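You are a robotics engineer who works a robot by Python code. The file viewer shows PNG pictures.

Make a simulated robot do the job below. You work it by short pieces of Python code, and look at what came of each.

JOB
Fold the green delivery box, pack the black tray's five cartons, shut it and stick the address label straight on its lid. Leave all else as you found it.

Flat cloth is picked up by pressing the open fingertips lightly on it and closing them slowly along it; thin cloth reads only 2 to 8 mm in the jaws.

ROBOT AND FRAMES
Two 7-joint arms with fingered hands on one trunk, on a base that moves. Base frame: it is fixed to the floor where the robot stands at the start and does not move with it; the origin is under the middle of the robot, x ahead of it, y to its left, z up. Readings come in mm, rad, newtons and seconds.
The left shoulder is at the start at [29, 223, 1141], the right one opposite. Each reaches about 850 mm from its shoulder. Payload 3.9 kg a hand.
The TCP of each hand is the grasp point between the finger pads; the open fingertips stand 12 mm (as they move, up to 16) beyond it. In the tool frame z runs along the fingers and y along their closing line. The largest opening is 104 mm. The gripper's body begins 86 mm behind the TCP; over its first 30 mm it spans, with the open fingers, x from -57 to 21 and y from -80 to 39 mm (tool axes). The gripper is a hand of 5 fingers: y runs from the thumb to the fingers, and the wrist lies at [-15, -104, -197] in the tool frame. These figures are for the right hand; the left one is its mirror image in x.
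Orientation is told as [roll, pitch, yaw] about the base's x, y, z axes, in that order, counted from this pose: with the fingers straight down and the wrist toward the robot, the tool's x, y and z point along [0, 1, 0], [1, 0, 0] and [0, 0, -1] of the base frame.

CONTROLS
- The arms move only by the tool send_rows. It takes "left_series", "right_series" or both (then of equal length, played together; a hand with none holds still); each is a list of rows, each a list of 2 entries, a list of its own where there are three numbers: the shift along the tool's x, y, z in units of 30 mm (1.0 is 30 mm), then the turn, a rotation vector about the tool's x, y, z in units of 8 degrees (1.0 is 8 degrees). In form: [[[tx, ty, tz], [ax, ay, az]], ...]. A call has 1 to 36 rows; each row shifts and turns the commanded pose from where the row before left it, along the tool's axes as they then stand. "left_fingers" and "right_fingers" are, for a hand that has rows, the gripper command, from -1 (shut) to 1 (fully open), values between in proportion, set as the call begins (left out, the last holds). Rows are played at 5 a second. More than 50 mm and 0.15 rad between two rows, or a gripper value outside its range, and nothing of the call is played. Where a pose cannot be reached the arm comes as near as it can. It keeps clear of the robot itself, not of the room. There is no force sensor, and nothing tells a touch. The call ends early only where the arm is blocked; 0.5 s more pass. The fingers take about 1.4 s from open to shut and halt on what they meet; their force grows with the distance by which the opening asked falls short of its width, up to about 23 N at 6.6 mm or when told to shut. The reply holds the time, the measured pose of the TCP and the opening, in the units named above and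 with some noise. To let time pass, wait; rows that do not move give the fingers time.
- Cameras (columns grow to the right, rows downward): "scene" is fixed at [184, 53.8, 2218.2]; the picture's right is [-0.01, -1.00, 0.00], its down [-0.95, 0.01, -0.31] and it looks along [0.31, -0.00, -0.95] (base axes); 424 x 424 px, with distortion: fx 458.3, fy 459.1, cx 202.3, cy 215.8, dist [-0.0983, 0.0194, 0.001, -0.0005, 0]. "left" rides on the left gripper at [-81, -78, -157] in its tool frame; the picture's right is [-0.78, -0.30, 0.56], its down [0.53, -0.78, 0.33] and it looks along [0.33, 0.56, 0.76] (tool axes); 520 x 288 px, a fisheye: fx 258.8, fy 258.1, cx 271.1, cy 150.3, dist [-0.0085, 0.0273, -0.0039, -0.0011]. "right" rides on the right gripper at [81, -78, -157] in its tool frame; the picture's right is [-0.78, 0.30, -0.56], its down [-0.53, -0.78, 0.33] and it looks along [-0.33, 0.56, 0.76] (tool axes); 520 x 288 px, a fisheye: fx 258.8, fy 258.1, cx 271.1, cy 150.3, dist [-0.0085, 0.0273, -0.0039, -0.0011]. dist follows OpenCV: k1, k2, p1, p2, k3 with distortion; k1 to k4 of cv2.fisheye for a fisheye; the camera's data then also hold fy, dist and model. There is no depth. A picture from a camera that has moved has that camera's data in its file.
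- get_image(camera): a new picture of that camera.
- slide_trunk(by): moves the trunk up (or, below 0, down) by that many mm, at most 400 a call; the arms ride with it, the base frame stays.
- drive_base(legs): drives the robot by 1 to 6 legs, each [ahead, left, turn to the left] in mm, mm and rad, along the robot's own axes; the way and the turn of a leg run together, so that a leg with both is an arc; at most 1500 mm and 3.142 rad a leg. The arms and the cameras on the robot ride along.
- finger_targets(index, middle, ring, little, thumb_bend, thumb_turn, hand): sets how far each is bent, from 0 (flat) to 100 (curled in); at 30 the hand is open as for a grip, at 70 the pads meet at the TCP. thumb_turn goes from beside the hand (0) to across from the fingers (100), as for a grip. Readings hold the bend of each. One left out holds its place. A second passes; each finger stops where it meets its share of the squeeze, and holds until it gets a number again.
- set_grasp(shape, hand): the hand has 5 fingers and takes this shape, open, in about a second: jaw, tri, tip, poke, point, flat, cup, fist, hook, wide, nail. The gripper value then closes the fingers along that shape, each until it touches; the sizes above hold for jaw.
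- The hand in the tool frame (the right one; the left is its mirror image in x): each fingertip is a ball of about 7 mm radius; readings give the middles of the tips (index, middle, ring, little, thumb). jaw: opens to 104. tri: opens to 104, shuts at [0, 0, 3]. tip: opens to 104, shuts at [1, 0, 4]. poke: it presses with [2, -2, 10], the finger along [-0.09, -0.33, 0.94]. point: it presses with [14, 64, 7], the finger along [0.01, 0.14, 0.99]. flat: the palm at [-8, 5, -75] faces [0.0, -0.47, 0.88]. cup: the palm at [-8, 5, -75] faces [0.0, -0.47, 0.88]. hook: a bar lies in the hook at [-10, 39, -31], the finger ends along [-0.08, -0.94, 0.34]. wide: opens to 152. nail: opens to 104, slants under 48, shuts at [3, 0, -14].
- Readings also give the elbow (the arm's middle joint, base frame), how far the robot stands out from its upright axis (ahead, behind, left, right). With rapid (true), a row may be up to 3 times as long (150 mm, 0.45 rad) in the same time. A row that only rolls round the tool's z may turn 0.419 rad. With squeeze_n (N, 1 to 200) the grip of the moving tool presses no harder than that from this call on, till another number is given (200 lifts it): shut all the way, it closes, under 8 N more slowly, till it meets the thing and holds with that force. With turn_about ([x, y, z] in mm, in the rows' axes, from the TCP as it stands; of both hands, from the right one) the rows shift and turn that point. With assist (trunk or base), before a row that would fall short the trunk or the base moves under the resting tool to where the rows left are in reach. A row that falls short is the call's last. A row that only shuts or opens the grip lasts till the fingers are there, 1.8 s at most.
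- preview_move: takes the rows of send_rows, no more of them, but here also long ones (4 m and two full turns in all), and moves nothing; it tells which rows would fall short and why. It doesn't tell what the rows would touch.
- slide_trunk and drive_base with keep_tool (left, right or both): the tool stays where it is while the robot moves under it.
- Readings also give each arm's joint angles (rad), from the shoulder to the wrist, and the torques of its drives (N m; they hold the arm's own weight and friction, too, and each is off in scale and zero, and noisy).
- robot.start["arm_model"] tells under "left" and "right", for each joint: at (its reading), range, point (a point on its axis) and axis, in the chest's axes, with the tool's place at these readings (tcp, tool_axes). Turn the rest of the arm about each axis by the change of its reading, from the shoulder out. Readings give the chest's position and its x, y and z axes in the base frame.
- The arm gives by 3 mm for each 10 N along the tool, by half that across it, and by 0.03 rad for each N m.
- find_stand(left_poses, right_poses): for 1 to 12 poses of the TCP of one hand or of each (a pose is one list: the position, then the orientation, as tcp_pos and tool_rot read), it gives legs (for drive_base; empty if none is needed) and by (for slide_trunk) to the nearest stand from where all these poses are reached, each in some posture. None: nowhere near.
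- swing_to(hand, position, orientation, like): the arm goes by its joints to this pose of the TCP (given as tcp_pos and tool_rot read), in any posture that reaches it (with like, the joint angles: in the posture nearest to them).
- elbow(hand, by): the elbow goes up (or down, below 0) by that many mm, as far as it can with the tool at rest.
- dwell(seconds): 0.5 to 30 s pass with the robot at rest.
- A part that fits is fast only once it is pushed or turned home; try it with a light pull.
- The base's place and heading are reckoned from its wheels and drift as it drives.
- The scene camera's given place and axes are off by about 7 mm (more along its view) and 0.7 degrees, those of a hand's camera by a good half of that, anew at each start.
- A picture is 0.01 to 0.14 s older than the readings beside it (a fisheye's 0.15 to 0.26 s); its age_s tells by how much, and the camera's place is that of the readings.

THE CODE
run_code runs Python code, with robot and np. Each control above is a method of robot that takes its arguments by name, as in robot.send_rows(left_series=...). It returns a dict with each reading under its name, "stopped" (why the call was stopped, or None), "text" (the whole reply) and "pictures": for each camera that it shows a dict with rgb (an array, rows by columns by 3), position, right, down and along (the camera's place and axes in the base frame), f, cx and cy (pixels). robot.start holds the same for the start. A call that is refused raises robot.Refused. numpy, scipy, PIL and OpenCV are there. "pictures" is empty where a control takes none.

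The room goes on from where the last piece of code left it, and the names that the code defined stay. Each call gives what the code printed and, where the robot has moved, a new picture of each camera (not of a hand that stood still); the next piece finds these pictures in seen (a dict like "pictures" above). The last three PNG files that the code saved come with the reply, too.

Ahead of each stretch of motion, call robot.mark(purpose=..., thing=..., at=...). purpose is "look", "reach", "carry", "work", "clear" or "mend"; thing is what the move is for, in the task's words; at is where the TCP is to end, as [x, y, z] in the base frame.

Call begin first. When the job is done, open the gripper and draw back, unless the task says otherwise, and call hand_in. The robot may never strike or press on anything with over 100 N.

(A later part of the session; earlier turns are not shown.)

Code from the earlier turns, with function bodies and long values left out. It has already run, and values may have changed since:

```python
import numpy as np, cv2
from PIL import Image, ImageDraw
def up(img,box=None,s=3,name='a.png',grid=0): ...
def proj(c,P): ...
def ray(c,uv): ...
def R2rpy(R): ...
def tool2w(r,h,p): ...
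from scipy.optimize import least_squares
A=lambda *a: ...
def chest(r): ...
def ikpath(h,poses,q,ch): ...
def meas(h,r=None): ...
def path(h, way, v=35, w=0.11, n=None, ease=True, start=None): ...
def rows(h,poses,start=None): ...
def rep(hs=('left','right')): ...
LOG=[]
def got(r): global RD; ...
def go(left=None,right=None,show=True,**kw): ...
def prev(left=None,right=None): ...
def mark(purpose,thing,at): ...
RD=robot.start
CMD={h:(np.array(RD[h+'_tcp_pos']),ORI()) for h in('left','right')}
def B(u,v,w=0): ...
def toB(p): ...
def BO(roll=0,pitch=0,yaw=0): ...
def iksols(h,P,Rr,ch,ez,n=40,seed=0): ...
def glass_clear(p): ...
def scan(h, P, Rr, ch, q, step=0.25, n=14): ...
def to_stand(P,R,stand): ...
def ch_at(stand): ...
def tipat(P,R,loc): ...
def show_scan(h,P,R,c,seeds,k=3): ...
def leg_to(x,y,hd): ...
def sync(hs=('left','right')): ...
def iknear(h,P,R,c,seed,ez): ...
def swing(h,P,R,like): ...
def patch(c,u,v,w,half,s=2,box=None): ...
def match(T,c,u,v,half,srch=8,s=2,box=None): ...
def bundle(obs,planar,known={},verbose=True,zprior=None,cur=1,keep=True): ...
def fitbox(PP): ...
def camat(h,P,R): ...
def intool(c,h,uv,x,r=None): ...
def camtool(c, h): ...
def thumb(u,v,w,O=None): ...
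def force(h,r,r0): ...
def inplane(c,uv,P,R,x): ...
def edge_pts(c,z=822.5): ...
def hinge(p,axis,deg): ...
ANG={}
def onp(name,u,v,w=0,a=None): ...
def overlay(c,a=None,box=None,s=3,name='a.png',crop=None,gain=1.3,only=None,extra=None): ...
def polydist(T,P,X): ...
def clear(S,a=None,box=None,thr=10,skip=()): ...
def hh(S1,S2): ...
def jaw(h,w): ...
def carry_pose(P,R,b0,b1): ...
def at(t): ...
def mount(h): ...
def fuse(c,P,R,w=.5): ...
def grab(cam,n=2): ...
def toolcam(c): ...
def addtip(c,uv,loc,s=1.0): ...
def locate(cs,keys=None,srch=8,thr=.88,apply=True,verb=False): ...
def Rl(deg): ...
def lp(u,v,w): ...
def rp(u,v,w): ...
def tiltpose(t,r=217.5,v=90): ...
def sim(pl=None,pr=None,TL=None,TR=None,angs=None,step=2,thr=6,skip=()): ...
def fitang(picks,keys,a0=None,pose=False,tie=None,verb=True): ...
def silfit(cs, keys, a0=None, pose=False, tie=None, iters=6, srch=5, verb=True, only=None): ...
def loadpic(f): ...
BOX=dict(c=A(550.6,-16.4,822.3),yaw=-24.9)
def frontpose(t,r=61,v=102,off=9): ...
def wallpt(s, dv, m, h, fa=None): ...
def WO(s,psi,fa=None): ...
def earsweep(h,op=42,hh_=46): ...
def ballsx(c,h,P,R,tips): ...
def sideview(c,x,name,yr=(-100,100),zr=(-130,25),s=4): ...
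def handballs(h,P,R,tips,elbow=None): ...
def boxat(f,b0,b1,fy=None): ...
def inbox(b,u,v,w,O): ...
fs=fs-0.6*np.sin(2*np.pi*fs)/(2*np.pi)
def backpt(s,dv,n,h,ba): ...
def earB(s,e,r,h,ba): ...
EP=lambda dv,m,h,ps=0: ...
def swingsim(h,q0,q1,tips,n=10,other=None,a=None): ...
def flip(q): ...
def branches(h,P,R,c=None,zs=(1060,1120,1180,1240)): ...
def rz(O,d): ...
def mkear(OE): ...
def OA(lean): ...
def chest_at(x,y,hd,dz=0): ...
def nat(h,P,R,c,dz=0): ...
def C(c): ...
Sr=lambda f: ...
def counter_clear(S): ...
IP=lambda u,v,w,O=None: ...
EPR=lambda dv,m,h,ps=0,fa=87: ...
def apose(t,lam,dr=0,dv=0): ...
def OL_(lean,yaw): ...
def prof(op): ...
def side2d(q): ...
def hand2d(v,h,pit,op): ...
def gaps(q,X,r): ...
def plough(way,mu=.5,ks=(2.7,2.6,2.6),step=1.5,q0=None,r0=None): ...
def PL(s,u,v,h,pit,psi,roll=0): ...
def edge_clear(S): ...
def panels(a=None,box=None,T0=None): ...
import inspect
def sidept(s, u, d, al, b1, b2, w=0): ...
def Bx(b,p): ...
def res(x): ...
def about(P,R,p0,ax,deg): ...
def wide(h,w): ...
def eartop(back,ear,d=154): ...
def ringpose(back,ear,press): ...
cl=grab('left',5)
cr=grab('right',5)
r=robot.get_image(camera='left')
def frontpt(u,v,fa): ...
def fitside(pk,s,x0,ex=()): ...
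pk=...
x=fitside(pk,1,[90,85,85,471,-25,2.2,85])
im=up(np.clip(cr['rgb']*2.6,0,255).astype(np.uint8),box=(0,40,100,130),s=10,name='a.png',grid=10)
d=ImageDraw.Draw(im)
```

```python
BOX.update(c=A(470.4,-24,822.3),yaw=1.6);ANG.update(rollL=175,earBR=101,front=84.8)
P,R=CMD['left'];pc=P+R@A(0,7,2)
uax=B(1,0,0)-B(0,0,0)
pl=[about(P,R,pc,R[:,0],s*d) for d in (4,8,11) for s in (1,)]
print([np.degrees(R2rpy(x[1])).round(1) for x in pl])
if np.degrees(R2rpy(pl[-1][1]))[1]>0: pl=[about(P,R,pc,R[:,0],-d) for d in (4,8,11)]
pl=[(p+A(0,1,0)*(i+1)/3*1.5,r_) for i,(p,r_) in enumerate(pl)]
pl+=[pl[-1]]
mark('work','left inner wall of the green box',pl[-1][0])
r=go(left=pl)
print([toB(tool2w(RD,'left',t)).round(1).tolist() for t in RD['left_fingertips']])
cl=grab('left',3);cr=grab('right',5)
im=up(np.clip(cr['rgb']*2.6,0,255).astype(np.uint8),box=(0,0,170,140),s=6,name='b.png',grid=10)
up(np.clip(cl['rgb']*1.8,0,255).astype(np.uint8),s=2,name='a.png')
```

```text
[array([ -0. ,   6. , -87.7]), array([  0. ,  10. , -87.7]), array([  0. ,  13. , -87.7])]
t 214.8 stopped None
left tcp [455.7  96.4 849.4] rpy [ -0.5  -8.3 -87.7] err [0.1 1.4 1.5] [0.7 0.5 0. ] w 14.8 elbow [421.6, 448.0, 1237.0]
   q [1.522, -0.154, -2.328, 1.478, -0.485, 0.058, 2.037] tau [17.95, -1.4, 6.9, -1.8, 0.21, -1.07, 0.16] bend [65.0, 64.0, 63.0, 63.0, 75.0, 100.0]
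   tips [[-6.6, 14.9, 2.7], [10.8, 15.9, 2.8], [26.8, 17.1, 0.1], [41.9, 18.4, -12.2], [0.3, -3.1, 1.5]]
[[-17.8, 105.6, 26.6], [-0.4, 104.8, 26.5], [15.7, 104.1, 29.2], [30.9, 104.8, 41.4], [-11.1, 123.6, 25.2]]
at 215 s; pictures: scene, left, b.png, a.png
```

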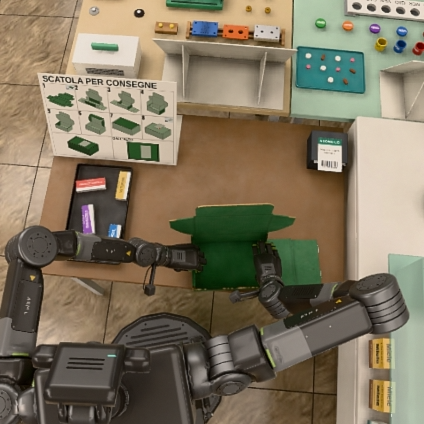

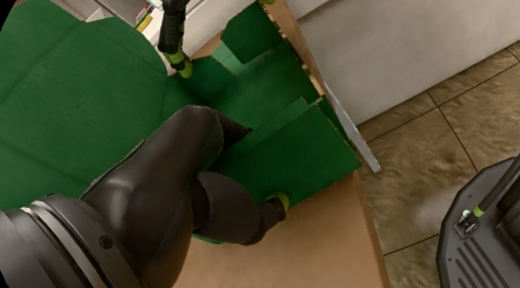

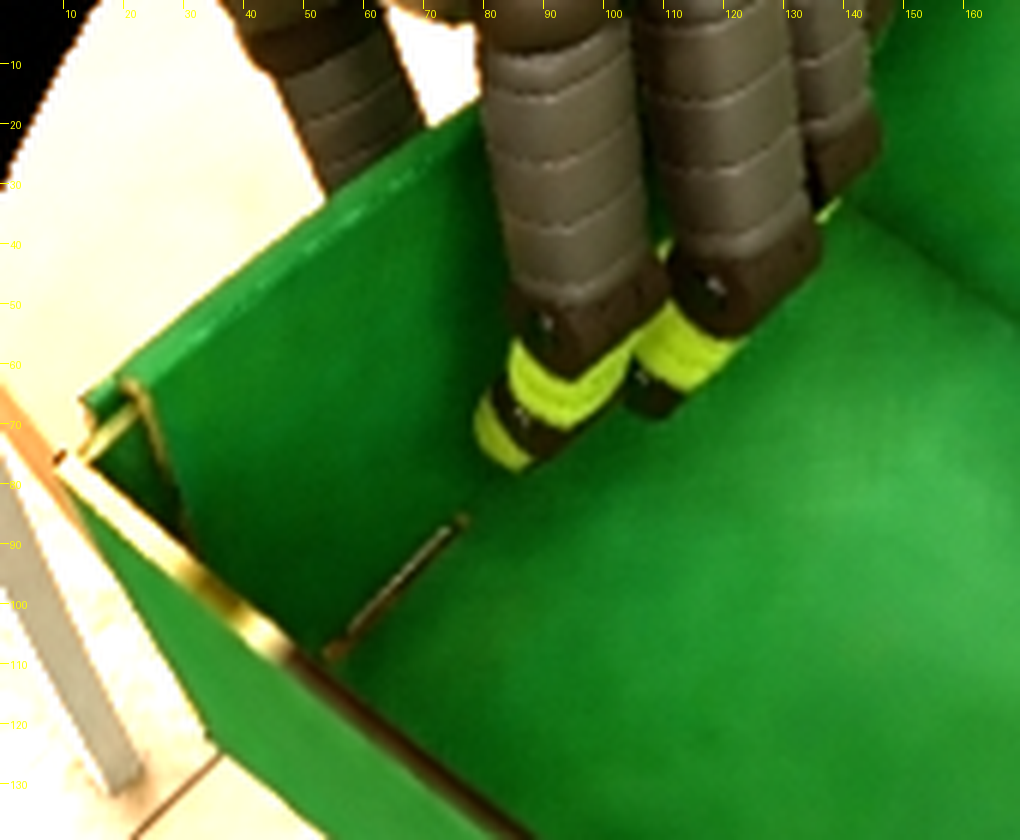

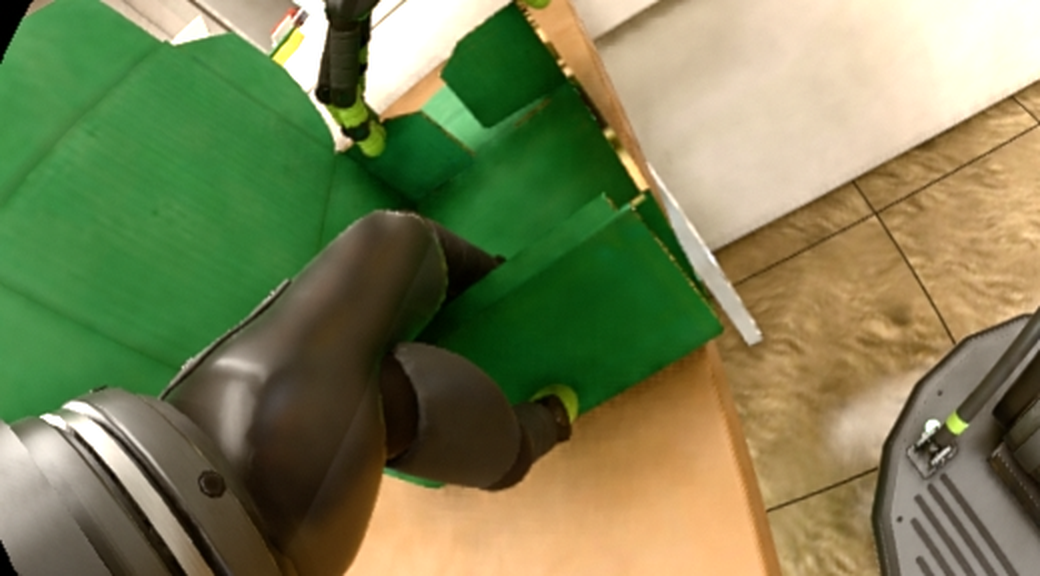

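```python
K0=set(LOG[-8].keys())|{'pictures'}
def news(r):
    x={k:v for k,v in r.items() if k not in K0}
    if x: print('NEW',x)
for r_ in LOG[-5:]: news(r_)
P,R=CMD['left'];pc=P+R@A(0,6,2)
pl=[about(P,R,pc,R[:,0],d) for d in (5,10,14,17)]
print([np.degrees(R2rpy(x[1])).round(1) for x in pl])
pl=[(p+A(0,0,-1.5)*(i+1)/4,r_) for i,(p,r_) in enumerate(pl)]
mark('work','left inner wall of the green box',pl[-1][0])
r=go(left=pl);news(r);print(r['text'][-400:])
print([toB(tool2w(RD,'left',t)).round(1).tolist() for t in RD['left_fingertips']])
cl=grab('left',3);cr=grab('right',5)
im=up(np.clip(cr['rgb']*2.6,0,255).astype(np.uint8),box=(0,0,170,140),s=6,name='b.png',grid=10)
up(np.clip(cl['rgb']*1.8,0,255).astype(np.uint8),s=2,name='a.png')
```

```text
NEW {"left joints allow a turn about the tool's z of": [1.047, 0.0]}
NEW {"left joints allow a turn about the tool's z of": [1.047, 0.0]}
NEW {"left joints allow a turn about the tool's z of": [1.047, 0.0]}
NEW {"left joints allow a turn about the tool's z of": [1.222, -2.094]}
[array([  0. ,  -4. , -87.7]), array([  0. ,   1. , -87.7]), array([  0. ,   5. , -87.7]), array([ -0. ,   8. , -87.7])]
t 216.8 stopped None
left tcp [454.8  93.3 849.3] rpy [ -0.2   8.1 -87.6] err [-0.9 -1.1  1.1] [0.1 0.2 0.2] w 12.0 elbow [413.7, 371.0, 1282.1]
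   q [1.677, -0.391, -2.428, 1.395, -0.935, 0.232, 2.761] tau [15.58, 0.65, 4.65, -1.59, 0.16, -0.78, 0.13] bend [65.0, 64.0, 65.0, 66.0, 73.0, 100.0]
   tips [[-5.1, 14.5, 3.4], [10.8, 15.2, 3.5], [27.2, 15.9, -0.8], [42.3, 14.3, -12.4], [0.1, -2.9, 2.0]]
NEW {"left joints allow a turn about the tool's z of": [0.873, 0.0]}
[3.99, 10.16, 2.61, 1.37, -0.03, -0.15, 0.12]
right_elbow: [290.0, -281.3, 1334.9]
left joints allow a turn about the tool's z of: [0.873, 0.0]
trunk travel left (down, up): [-379.0, 12.0]
robot x, y, heading: [122.3, 234.7, 0.177]
stands out: [384.0, 311.0, 291.0, 617.0]
chest position: [97.9, 225.8, 1264.8]
chest axes: [[0.9846, 0.1749, -0.001], [-0.1749, 0.9846, 0.0024], [0.0015, -0.0022, 1.0]]
[[-17.2, 103.7, 21.6], [-1.3, 103.3, 21.4], [15.1, 102.2, 25.4], [30.2, 102.4, 37.1], [-12.3, 120.8, 25.4]]
at 217 s; pictures: scene, left, b.png, a.png
```

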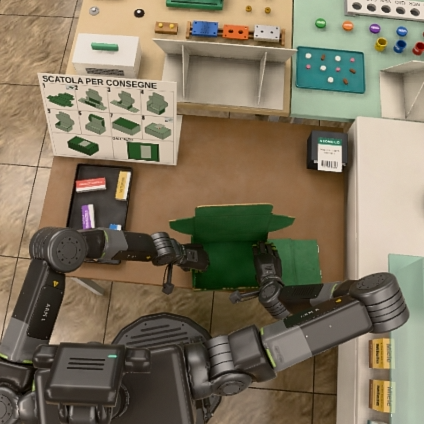

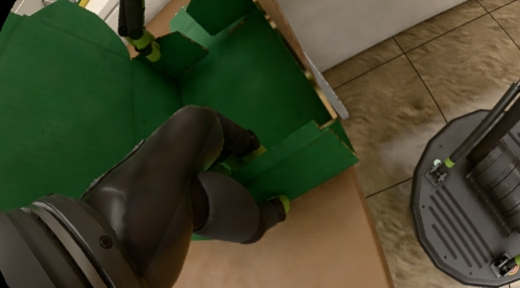

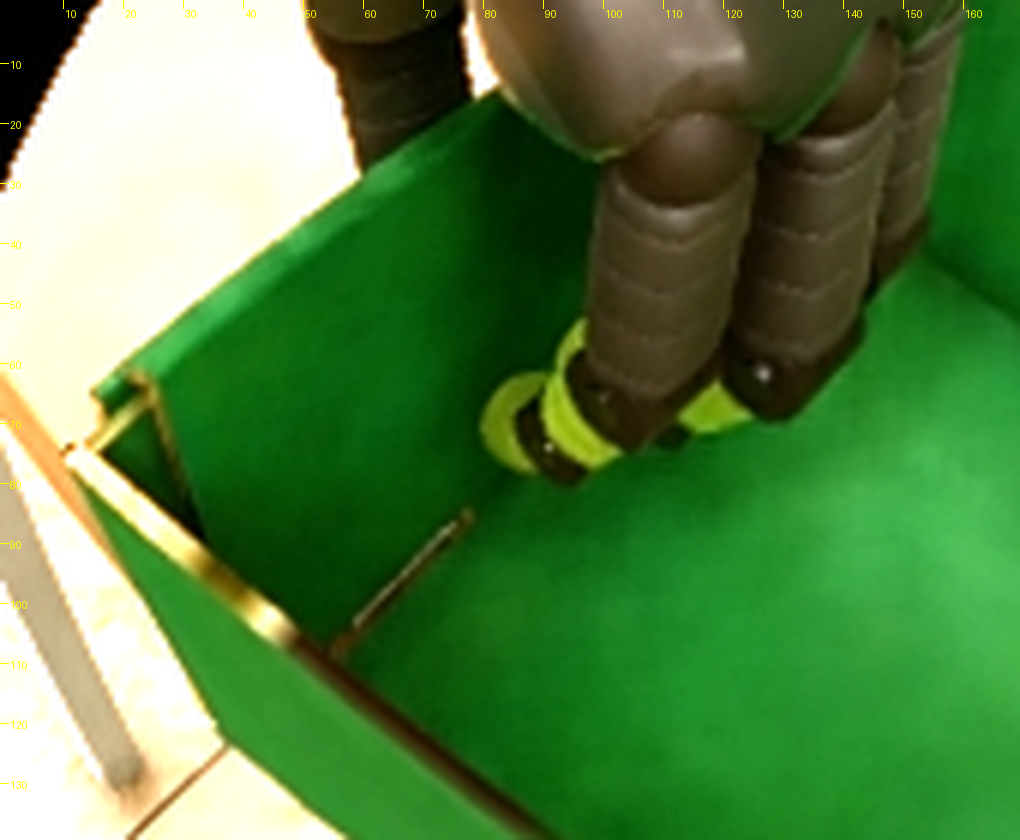

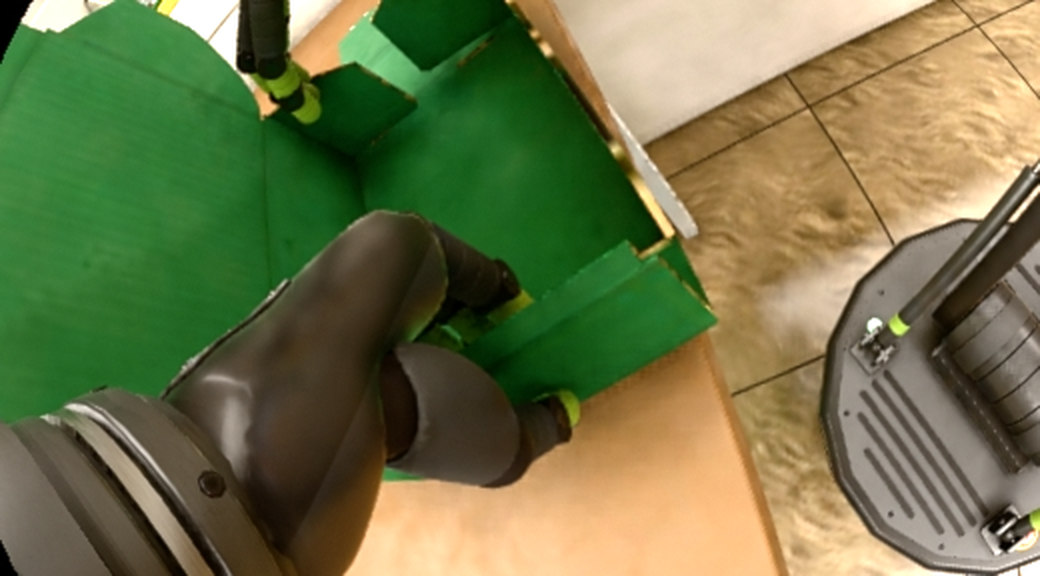

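```python
cl=grab('left',8);cr=grab('right',8)
up(np.clip(cr['rgb']*2.6,0,255).astype(np.uint8),box=(0,45,90,120),s=12,name='a.png',grid=5)
up(np.clip(cl['rgb']*2.2,0,255).astype(np.uint8),box=(285,105,365,175),s=13,name='b.png',grid=5)
print(toB(C(cr)['position']).round(),toB(C(cl)['position']).round())
```

```text
[-128.   -0.  223.] [-92. 171. 197.]
at 217 s; pictures: a.png, b.png
```

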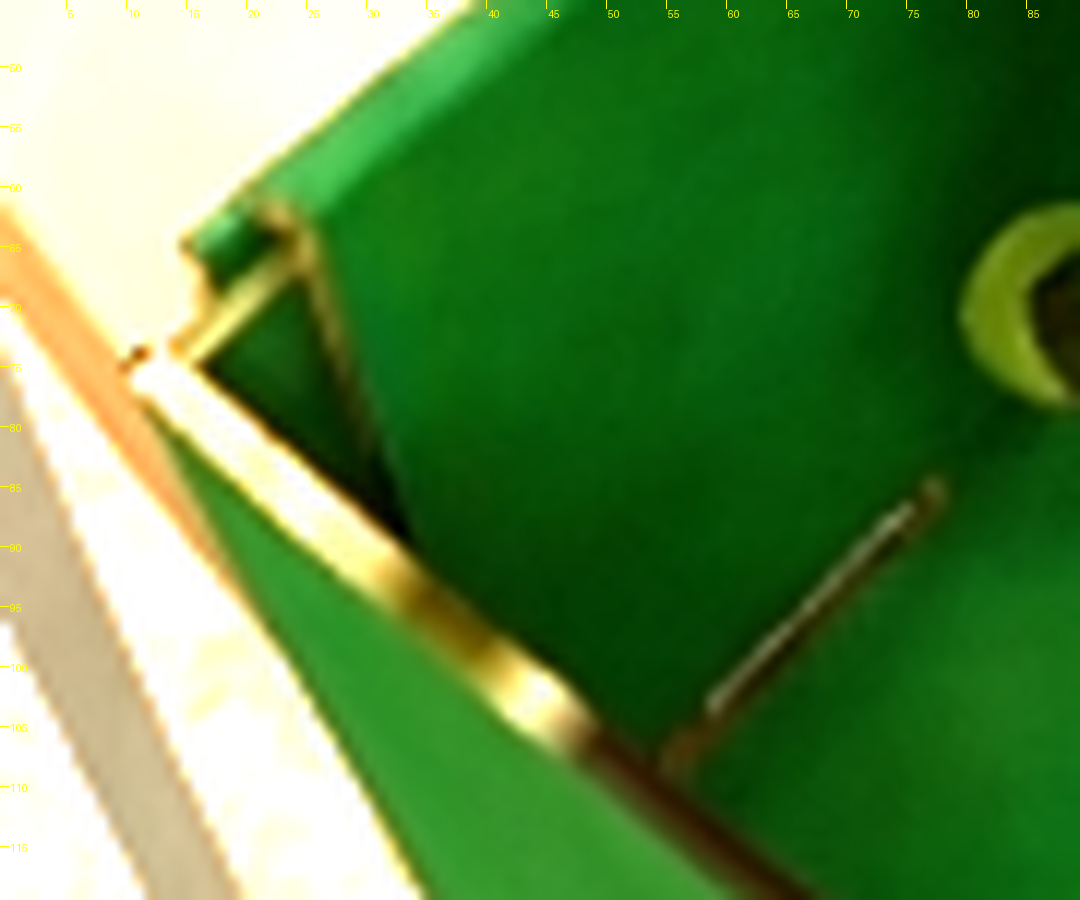

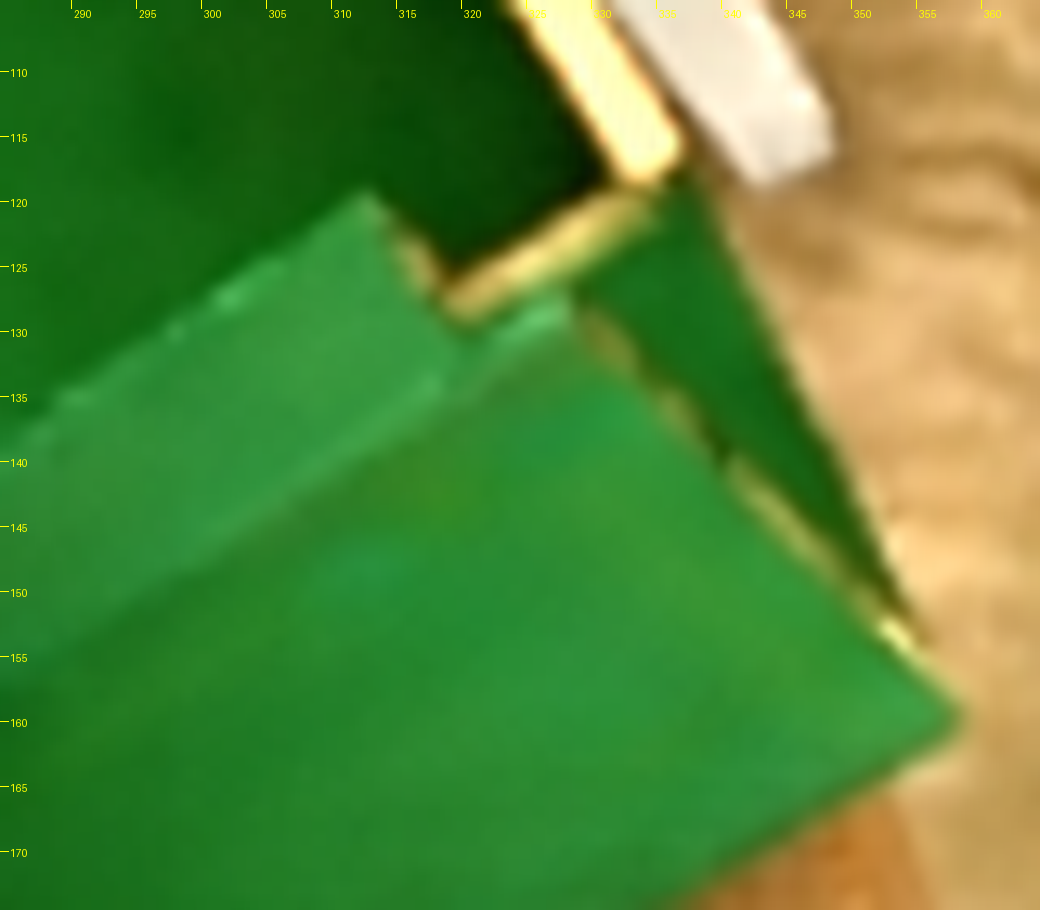

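```python
for b1 in (45,55,65,75,85,95):
    o=[]
    for c in (cr,cl):
        cc=C(c);p0=B(*sidept(1,-73,196,90,b1,90));p1=B(*sidept(1,-73,203,90,b1,90));pu=B(*sidept(1,-63,196,90,b1,90))
        a0,a1,au=[np.ravel(proj(cc,p)) for p in (p0,p1,pu)]
        t=(au-a0)/np.linalg.norm(au-a0);n=A(-t[1],t[0])
        o.append(((a1-a0).round(1),round(float((a1-a0)@n),1),round(float((a1-a0)@t),1)))
    print(b1,o)
import glob
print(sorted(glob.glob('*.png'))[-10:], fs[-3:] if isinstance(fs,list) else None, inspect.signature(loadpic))
# profiles across the ridge in the right camera
def profile(c,p,t,L=12,half=10):
    t=A(*t)/np.linalg.norm(t);n=A(-t[1],t[0]);ss=np.arange(-half,half+.01,.5)
    X=(A(*p)+np.linspace(-L/2,L/2,13)[:,None,None]*t+ss[None,:,None]*n).astype(np.float32)
    V=cv2.remap(c['rgb'].astype(np.float32),X[...,0],X[...,1],cv2.INTER_CUBIC).mean(0)
    return ss,V
ss,V=profile(cr,(33,54.5),(16,-13),8,7);print(np.c_[ss,V].round(1).tolist())
```

```text
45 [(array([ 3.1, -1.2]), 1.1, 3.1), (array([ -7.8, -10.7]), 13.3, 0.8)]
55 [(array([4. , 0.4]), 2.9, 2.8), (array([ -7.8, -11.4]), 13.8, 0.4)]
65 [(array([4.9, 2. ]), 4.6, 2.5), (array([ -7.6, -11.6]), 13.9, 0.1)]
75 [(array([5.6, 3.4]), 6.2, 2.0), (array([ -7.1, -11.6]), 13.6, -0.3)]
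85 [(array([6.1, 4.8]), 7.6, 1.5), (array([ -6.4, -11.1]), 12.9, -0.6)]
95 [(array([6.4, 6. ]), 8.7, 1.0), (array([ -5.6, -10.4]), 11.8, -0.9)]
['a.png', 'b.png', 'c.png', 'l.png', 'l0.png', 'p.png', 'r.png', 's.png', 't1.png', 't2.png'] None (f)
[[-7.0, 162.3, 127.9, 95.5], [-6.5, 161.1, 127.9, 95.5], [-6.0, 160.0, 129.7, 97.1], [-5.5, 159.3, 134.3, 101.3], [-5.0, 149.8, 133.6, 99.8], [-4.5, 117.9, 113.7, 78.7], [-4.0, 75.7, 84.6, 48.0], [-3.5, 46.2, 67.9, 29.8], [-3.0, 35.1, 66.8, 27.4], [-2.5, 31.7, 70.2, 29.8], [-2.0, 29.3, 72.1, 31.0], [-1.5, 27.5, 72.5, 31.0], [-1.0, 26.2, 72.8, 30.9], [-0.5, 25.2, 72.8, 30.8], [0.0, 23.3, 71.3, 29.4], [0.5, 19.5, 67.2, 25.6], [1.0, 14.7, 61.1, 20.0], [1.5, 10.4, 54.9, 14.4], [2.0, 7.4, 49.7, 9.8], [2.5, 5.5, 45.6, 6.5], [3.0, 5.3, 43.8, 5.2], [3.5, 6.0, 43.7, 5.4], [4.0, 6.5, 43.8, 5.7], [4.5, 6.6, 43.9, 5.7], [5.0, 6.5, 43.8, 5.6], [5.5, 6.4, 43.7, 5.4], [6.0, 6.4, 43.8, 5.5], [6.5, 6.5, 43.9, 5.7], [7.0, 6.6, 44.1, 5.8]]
at 217 s; pictures: none, as the robot has not moved
```

```python
cr_prev,cl_prev=cr,cl
mark('clear','left inner wall of the green box',CMD['left'][0])
r=robot.finger_targets(hand='left',index=58,middle=58,ring=58,little=58);got(r);rep(('left',));news(r)
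cl=grab('left',6);cr=grab('right',8)
up(np.clip(cr['rgb']*2.6,0,255).astype(np.uint8),box=(0,45,90,120),s=12,name='a.png',grid=5)
up(np.clip(cl['rgb']*2.2,0,255).astype(np.uint8),box=(285,105,365,175),s=13,name='b.png',grid=5)
ss,V=profile(cr,(33,54.5),(16,-13),8,7);print(np.c_[ss,V[:,:2]].round().tolist())
```

```text
t 218.1 stopped None
left tcp [455.   92.9 849.3] rpy [ -0.1   8.1 -87.5] err [-0.7 -1.5  1.1] [0.1 0.1 0.3] w 17.1 elbow [413.7, 371.0, 1282.1]
   q [1.679, -0.394, -2.429, 1.395, -0.934, 0.23, 2.765] tau [14.64, 0.99, 4.24, -2.59, -0.05, -0.49, -0.08] bend [57.0, 57.0, 59.0, 57.0, 70.0, 100.0]
   tips [[-4.9, 25.2, 1.7], [11.2, 24.7, 3.3], [27.1, 23.2, -1.4], [42.5, 26.0, -12.4], [0.0, -6.3, 1.5]]
[[-7.0, 163.0, 128.0], [-6.0, 162.0, 127.0], [-6.0, 161.0, 127.0], [-6.0, 159.0, 127.0], [-5.0, 158.0, 128.0], [-4.0, 157.0, 132.0], [-4.0, 150.0, 133.0], [-4.0, 121.0, 116.0], [-3.0, 80.0, 88.0], [-2.0, 51.0, 72.0], [-2.0, 40.0, 72.0], [-2.0, 35.0, 74.0], [-1.0, 30.0, 74.0], [-0.0, 25.0, 72.0], [0.0, 21.0, 68.0], [0.0, 16.0, 63.0], [1.0, 13.0, 59.0], [2.0, 11.0, 55.0], [2.0, 9.0, 52.0], [2.0, 9.0, 51.0], [3.0, 9.0, 51.0], [4.0, 9.0, 51.0], [4.0, 9.0, 51.0], [4.0, 10.0, 51.0], [5.0, 10.0, 51.0], [6.0, 10.0, 51.0], [6.0, 10.0, 51.0], [6.0, 10.0, 51.0], [7.0, 10.0, 51.0]]
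at 218 s; pictures: scene, left, a.png, b.png
```

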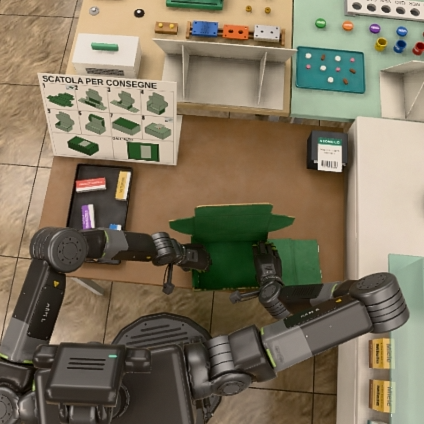

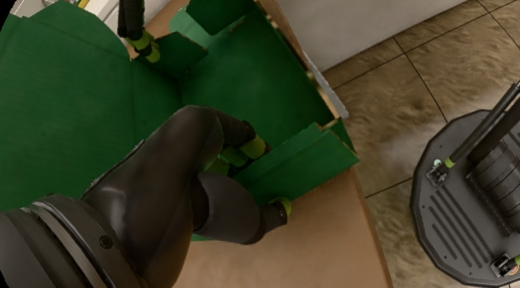

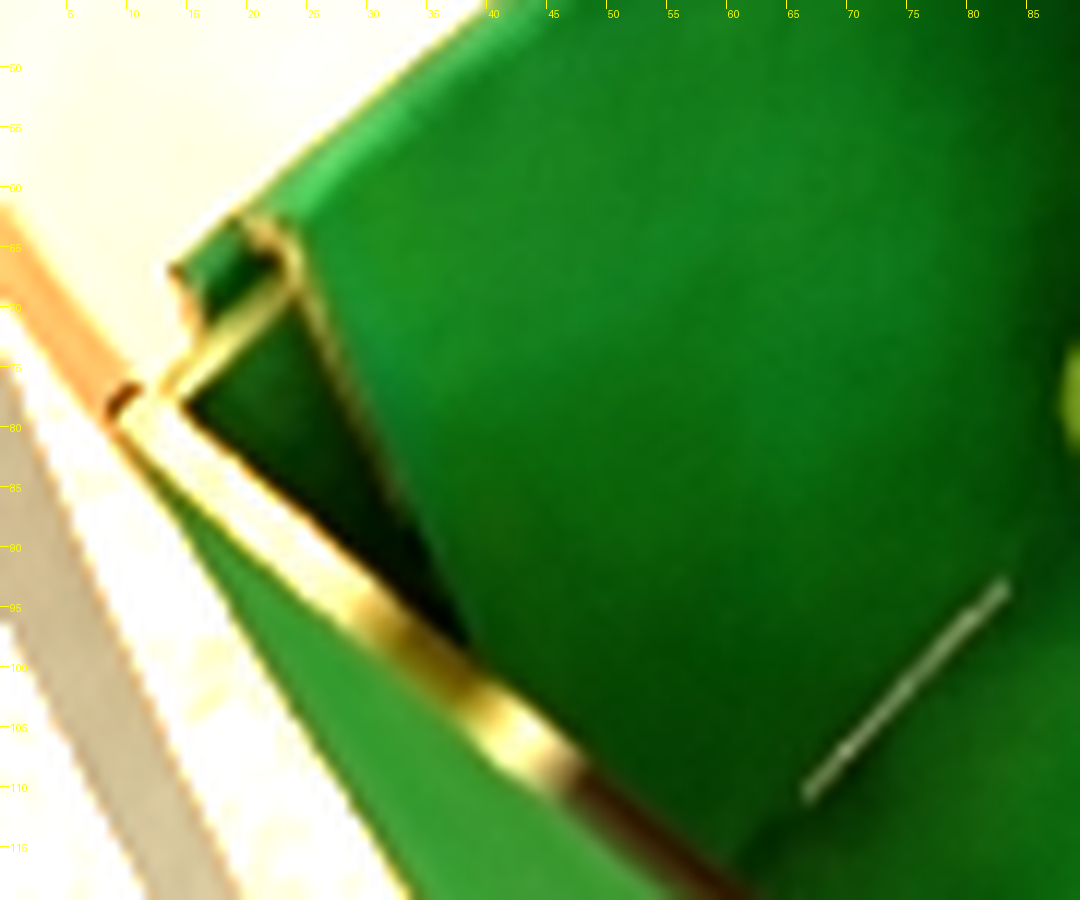

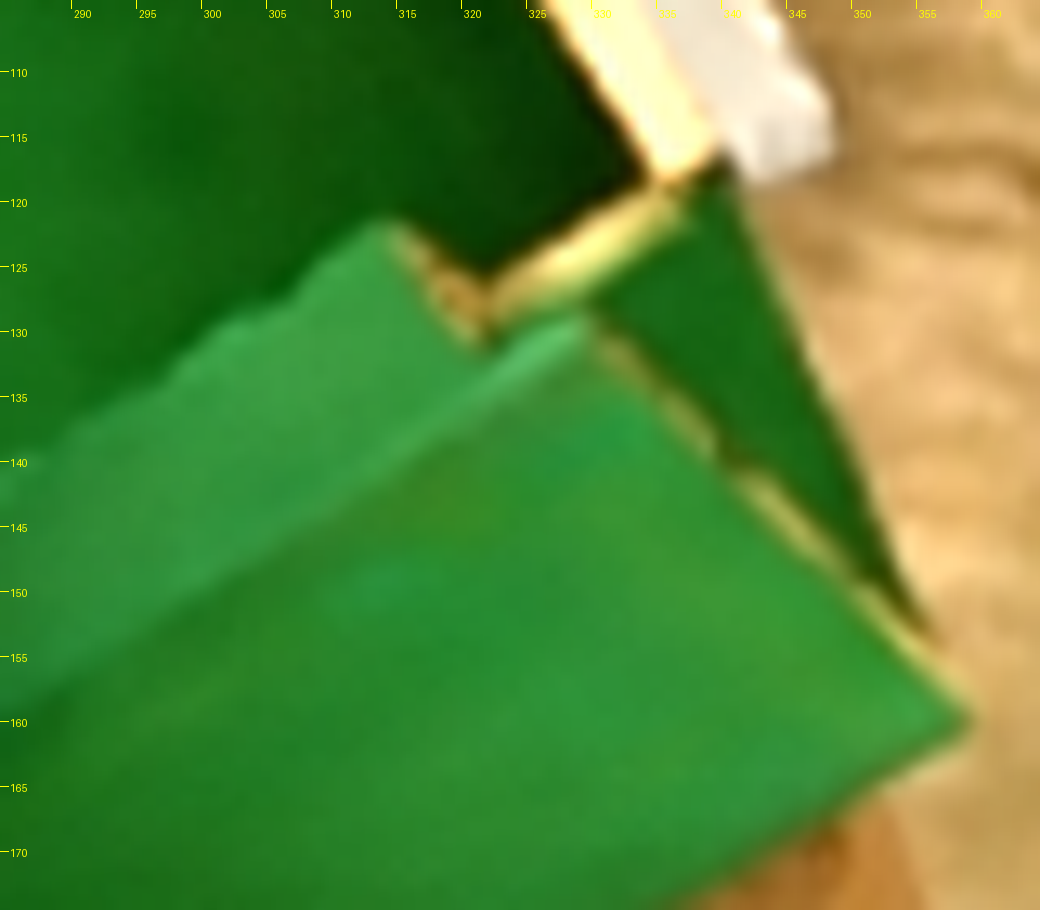

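```python
RDp=LOG[-2]
def inplane_tool(c,uv,h,RDx,xt):
    P,R=meas(h,RDx);cc=C(c);d=np.ravel(ray(cc,A(*uv)));o=np.array(cc['position'])
    t=(xt-R[:,0]@(o-P))/(R[:,0]@d);return R.T@(o+t*d-P)
im=up(np.clip(cr_prev['rgb']*2.4,0,255).astype(np.uint8),box=(40,0,180,100),s=8,name='a.png',grid=10)
d=ImageDraw.Draw(im);P,R=meas('left',RDp)
def dr(Q,col):
    uv=(proj(C(cr_prev),np.array([P+R@A(*q) for q in Q]))-A(40,0)+.5)*8;d.line([tuple(p) for p in uv],fill=col)
for y in range(0,61,10): dr([(-6,y,z) for z in range(-90,11,10)],(255,0,255) if y else (255,255,0))
for z in range(-90,11,10): dr([(-6,y,z) for y in range(0,61,10)],(0,255,255) if z%50 else (255,255,0))
im.save('a.png')
for nm,uv in (('mcp',(112,26)),('pip',(106,63)),('dip',(93,71)),('tip',(87,70))): print(nm,inplane_tool(cr_prev,uv,'left',RDp,-6).round(1))
print(RDp['left_fingertips'])
# own camera
im=up(np.clip(cl_prev['rgb']*2.4,0,255).astype(np.uint8),box=(170,90,320,250),s=6,name='b.png',grid=10);d=ImageDraw.Draw(im)
def dr2(Q,col):
    uv=(proj(C(cl_prev),np.array([P+R@A(*q) for q in Q]))-A(170,90)+.5)*6;d.line([tuple(p) for p in uv],fill=col)
for y in range(-40,61,10): dr2([(-6,y,z) for z in range(-90,11,10)],(255,0,255) if y else (255,255,0))
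for z in range(-90,11,10): dr2([(-6,y,z) for y in range(-40,61,10)],(0,255,255) if z%50 else (255,255,0))
im.save('b.png')
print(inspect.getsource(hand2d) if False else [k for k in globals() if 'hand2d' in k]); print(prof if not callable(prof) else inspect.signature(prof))
```

```text
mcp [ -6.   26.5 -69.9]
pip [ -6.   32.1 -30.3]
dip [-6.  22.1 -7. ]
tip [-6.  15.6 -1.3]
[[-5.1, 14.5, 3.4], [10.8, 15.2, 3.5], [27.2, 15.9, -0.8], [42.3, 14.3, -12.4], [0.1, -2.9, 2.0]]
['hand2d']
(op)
at 218 s; pictures: a.png, b.png
```

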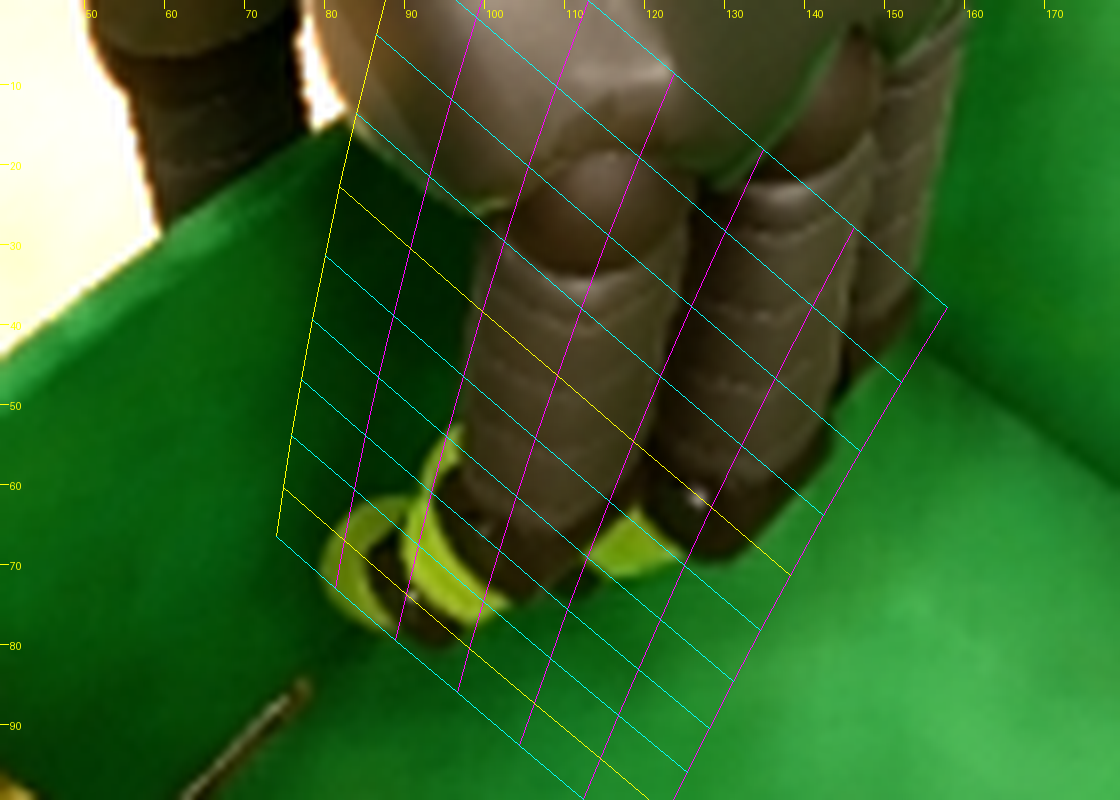

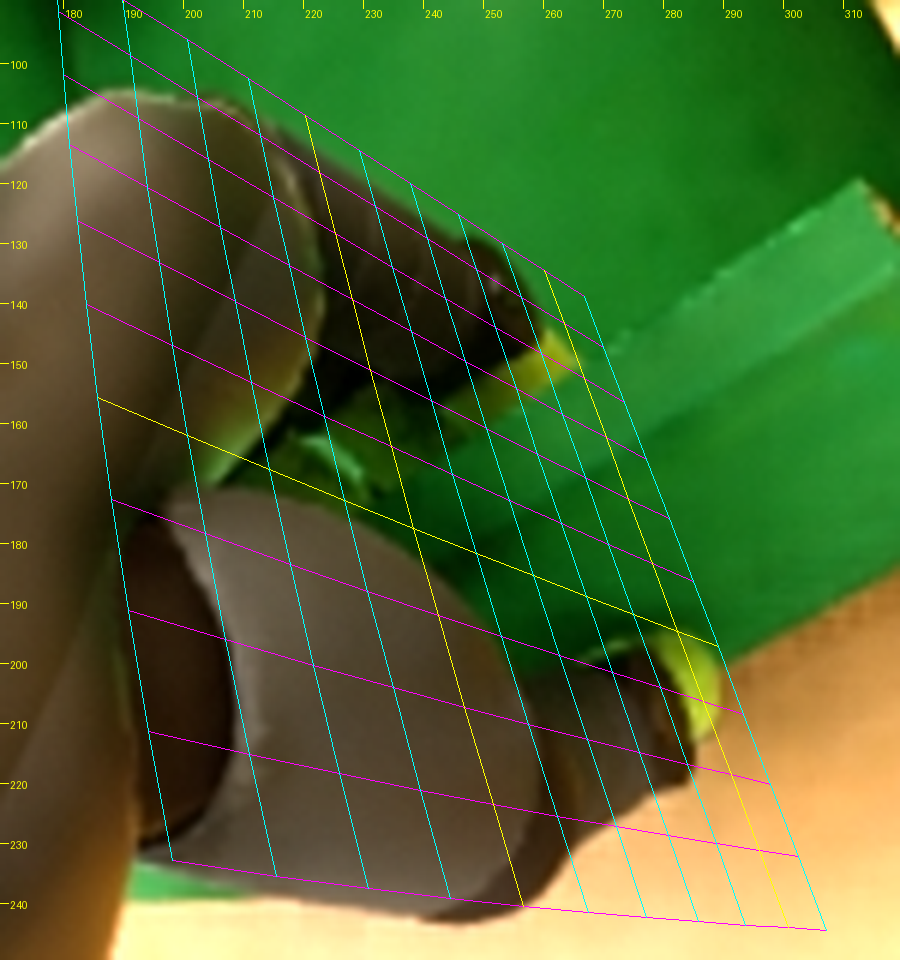

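```python
print('calib',force('left',LOG[75],LOG[77]) if len(LOG)>78 else None,[ (i,LOG[i]['time']) for i in range(72,len(LOG))])
P,R=CMD['left'];th=np.array(RD['left_fingertips'][4]);Pt=P+R@th
O_=BO(22,-3,-90);print(O_.round(2))
Pt2=Pt+A(0,0,.5)
tgt=(Pt2-O_@th,O_)
pl=path('left',[tgt],w=.1)
# keep the thumb tip in place on the way
pl=[(Pt+(Pt2-Pt)*(i+1)/len(pl)-R_@th,R_) for i,(P_,R_) in enumerate(pl)]
print(toB(tgt[0]).round(1),[toB(tgt[0]+O_@np.array(t)).round(1).tolist() for t in RD['left_fingertips']])
for q in ((-18,12,-71),(-10,12,-71)): print('palm',toB(tgt[0]+O_@A(*q)).round(1))
r=prev(left=pl)
ik=ikpath('left',pl,RD['left_joint angles'],chest(RD));print([(q.round(2),round(e,1),el.round()) for q,e,el in ik[::2]])
SR=handballs('right',*meas('right'),RD['right_fingertips'],RD['right_elbow'])
print(hh(handballs('left',*tgt,RD['left_fingertips'],ik[-1][2]),SR))
```

```text
calib [-1.8  2.4  1. ] [(72, 198.9), (73, 199.8), (74, 204.8), (75, 206.8), (76, 208.2), (77, 210.3), (78, 212.4), (79, 213.8), (80, 214.8), (81, 216.8), (82, 218.1)]
[[ 0.93  0.03  0.38]
 [ 0.05 -1.   -0.04]
 [ 0.37  0.05 -0.93]]
[-12.1 119.   27.5] [[-16.0, 93.7, 25.4], [-0.4, 94.4, 30.0], [12.5, 96.4, 40.2], [22.7, 94.5, 56.3], [-11.5, 125.2, 25.8]]
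palm [-55.4 110.1  87.2]
palm [-47.9 110.3  90.2]
6 rows: left hand would fall short: row 2, 3, 4, 5 (row 2: joint 2, 7 at its end (1 is at the shoulder); short by 1.0 mm and 0.052 rad; another posture of the arm reaches the last pose; with assist the robot looks for a place from which the rows are in reach)
left fingertips at the last pose, as now bent (base frame): [[452.0, 70.0, 849.0], [468.0, 71.0, 854.0], [481.0, 73.0, 863.0], [490.0, 71.0, 879.0], [456.0, 101.0, 849.0]]
[(array([ 1.66, -0.37, -2.42,  1.42, -1.2 ,  0.19,  2.97]), np.float64(2.1), array([ 415.,  377., 1279.])), (array([ 1.69, -0.37, -2.48,  1.47, -1.25,  0.03,  2.97]), np.float64(21.7), array([ 415.,  378., 1287.])), (array([ 1.66, -0.34, -2.46,  1.65,  0.06, -0.41,  1.52]), np.float64(0.0), array([ 417.,  387., 1278.]))]
palm-cam:129
at 218 s; pictures: scene
```

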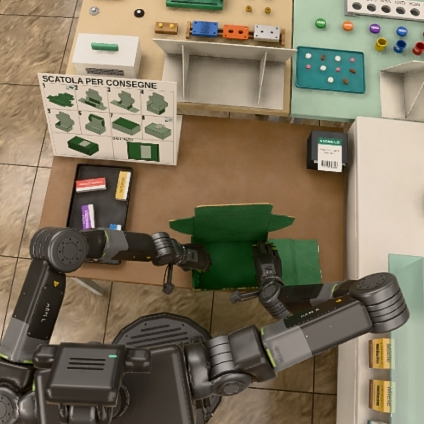

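```python
def about_tip(h,tip,oris,P0=None,P1=None,w=.1):
    P,R=CMD[h];P0=P+R@tip if P0 is None else P0;P1=P0 if P1 is None else P1
    pl=path(h,[(P,o) for o in oris],w=w)
    return [(P0+(P1-P0)*(i+1)/len(pl)-R_@tip,R_) for i,(P_,R_) in enumerate(pl)]
for oris in ([BO(0,-4,-90),BO(22,-4,-90)],[BO(2,-6,-90),BO(10,-6,-90),BO(22,-4,-90)]):
    pl=about_tip('left',th,oris)
    r=prev(left=pl)
    ik=ikpath('left',pl,RD['left_joint angles'],chest(RD));print([(q.round(2).tolist(),round(e,1)) for q,e,el in ik])
```

```text
8 rows: every row is in reach
left fingertips at the last pose, as now bent (base frame): [[452.0, 69.0, 849.0], [469.0, 71.0, 854.0], [481.0, 73.0, 863.0], [491.0, 72.0, 879.0], [456.0, 101.0, 849.0]]
[([1.63, -0.32, -2.4, 1.42, -0.96, 0.18, 2.71], np.float64(0.0)), ([1.58, -0.25, -2.36, 1.44, -1.0, 0.13, 2.64], np.float64(0.0)), ([1.55, -0.2, -2.33, 1.46, -1.02, 0.12, 2.6], np.float64(0.0)), ([1.58, -0.23, -2.38, 1.47, -1.01, 0.05, 2.63], np.float64(0.0)), ([1.69, -0.35, -2.52, 1.53, -0.89, -0.13, 2.64], np.float64(0.0)), ([1.71, -0.37, -2.53, 1.59, -0.44, -0.25, 2.16], np.float64(0.1)), ([1.7, -0.37, -2.52, 1.64, -0.22, -0.37, 1.87], np.float64(0.1)), ([1.67, -0.37, -2.51, 1.68, -0.13, -0.49, 1.72], np.float64(0.0))]
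8 rows: every row is in reach
left fingertips at the last pose, as now bent (base frame): [[452.0, 70.0, 849.0], [468.0, 71.0, 854.0], [481.0, 74.0, 863.0], [491.0, 72.0, 879.0], [456.0, 101.0, 849.0]]
[([1.63, -0.32, -2.4, 1.42, -0.97, 0.16, 2.7], np.float64(0.0)), ([1.59, -0.25, -2.37, 1.46, -1.0, 0.1, 2.65], np.float64(0.0)), ([1.56, -0.2, -2.36, 1.48, -1.03, 0.05, 2.62], np.float64(0.0)), ([1.63, -0.27, -2.46, 1.52, -0.97, -0.08, 2.63], np.float64(0.0)), ([1.69, -0.35, -2.54, 1.59, -0.59, -0.26, 2.3], np.float64(0.1)), ([1.7, -0.37, -2.54, 1.63, -0.37, -0.35, 2.04], np.float64(0.0)), ([1.69, -0.37, -2.52, 1.66, -0.23, -0.43, 1.86], np.float64(0.0)), ([1.67, -0.37, -2.51, 1.68, -0.13, -0.49, 1.72], np.float64(0.0))]
at 218 s; pictures: scene
```

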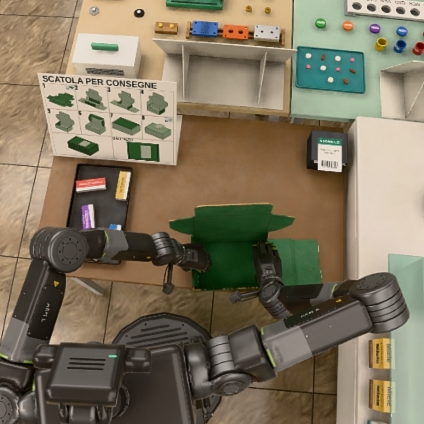

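```python
Pt=CMD['left'][0]+CMD['left'][1]@th
pl=about_tip('left',th,[BO(2,-6,-90),BO(10,-6,-90),BO(22,-4,-90)],P1=Pt+A(0,-1,-1),w=.085)
mark('mend','left inner wall of the green box',pl[-1][0])
r=go(left=pl,squeeze_n=18)
print([toB(tool2w(RD,'left',t)).round(1).tolist() for t in RD['left_fingertips']])
r=robot.finger_targets(hand='left',index=72,middle=72,ring=72,little=66);got(r);rep();news(r)
print([toB(tool2w(RD,'left',t)).round(1).tolist() for t in RD['left_fingertips']])
cl=grab('left',4);cr=grab('right',6)
up(np.clip(cr['rgb']*2.6,0,255).astype(np.uint8),box=(0,0,170,140),s=6,name='a.png',grid=10)
up(np.clip(cl['rgb']*1.8,0,255).astype(np.uint8),s=2,name='b.png')
```

```text
t 220.4 stopped None
left tcp [454.7  93.  849.3] rpy [ 21.8  -3.7 -88.1] err [-0.3 -0.6  0.9] [0.3 0.2 0.3] w 16.5 elbow [412.1, 366.9, 1292.8]
   q [1.712, -0.415, -2.539, 1.689, -0.159, -0.503, 1.815] tau [13.47, 1.02, 4.32, -1.15, -0.36, -0.5, 0.02] bend [58.0, 58.0, 57.0, 57.0, 69.0, 100.0]
   tips [[-4.5, 23.3, 2.6], [11.6, 24.6, 2.4], [27.2, 24.5, -0.9], [42.5, 26.0, -12.4], [0.0, -6.8, 1.8]]
[[-15.5, 93.9, 24.4], [-0.6, 93.0, 30.7], [12.6, 93.8, 39.5], [22.6, 93.4, 55.9], [-11.8, 124.1, 24.9]]
t 221.6 stopped None
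left tcp [454.5  92.6 849.8] rpy [ 21.7  -3.5 -88.4] err [-0.5 -1.   1.4] [0.5 0.3 0. ] w 12.6 elbow [411.8, 365.4, 1289.3]
   q [1.717, -0.415, -2.539, 1.689, -0.161, -0.496, 1.819] tau [13.6, 1.33, 3.21, -1.0, 0.02, -0.44, 0.15] bend [62.0, 64.0, 66.0, 67.0, 69.0, 100.0]
   tips [[-7.9, 17.4, 3.8], [11.3, 13.8, 5.2], [27.3, 12.2, 0.2], [42.5, 14.1, -11.8], [-0.1, -8.9, 3.0]]
right tcp [ 436.2 -103.5  887.6] rpy [-0.2 -1.9  3.2] err [0.4 2.  2.3] [-0.1 -0.4 -0.1] w 122.9 elbow [283.3, -285.5, 1335.8]
   q [-0.506, 1.881, -0.628, 2.375, 2.81, 0.792, -0.965] tau [4.19, 11.08, 2.58, 1.69, -0.15, 0.12, 0.11] bend [20.0, 21.0, 16.0, 9.0, 14.0, 100.0]
   tips [[6.0, 74.6, -7.7], [-11.0, 76.4, -7.1], [-27.9, 79.3, -13.2], [-44.1, 72.4, -31.1], [-29.2, -59.5, -4.9]]
[[-18.6, 99.2, 22.1], [-0.2, 103.2, 27.7], [12.8, 105.4, 38.1], [22.5, 104.6, 55.0], [-11.6, 125.7, 24.1]]
at 222 s; pictures: scene, left, a.png, b.png
```

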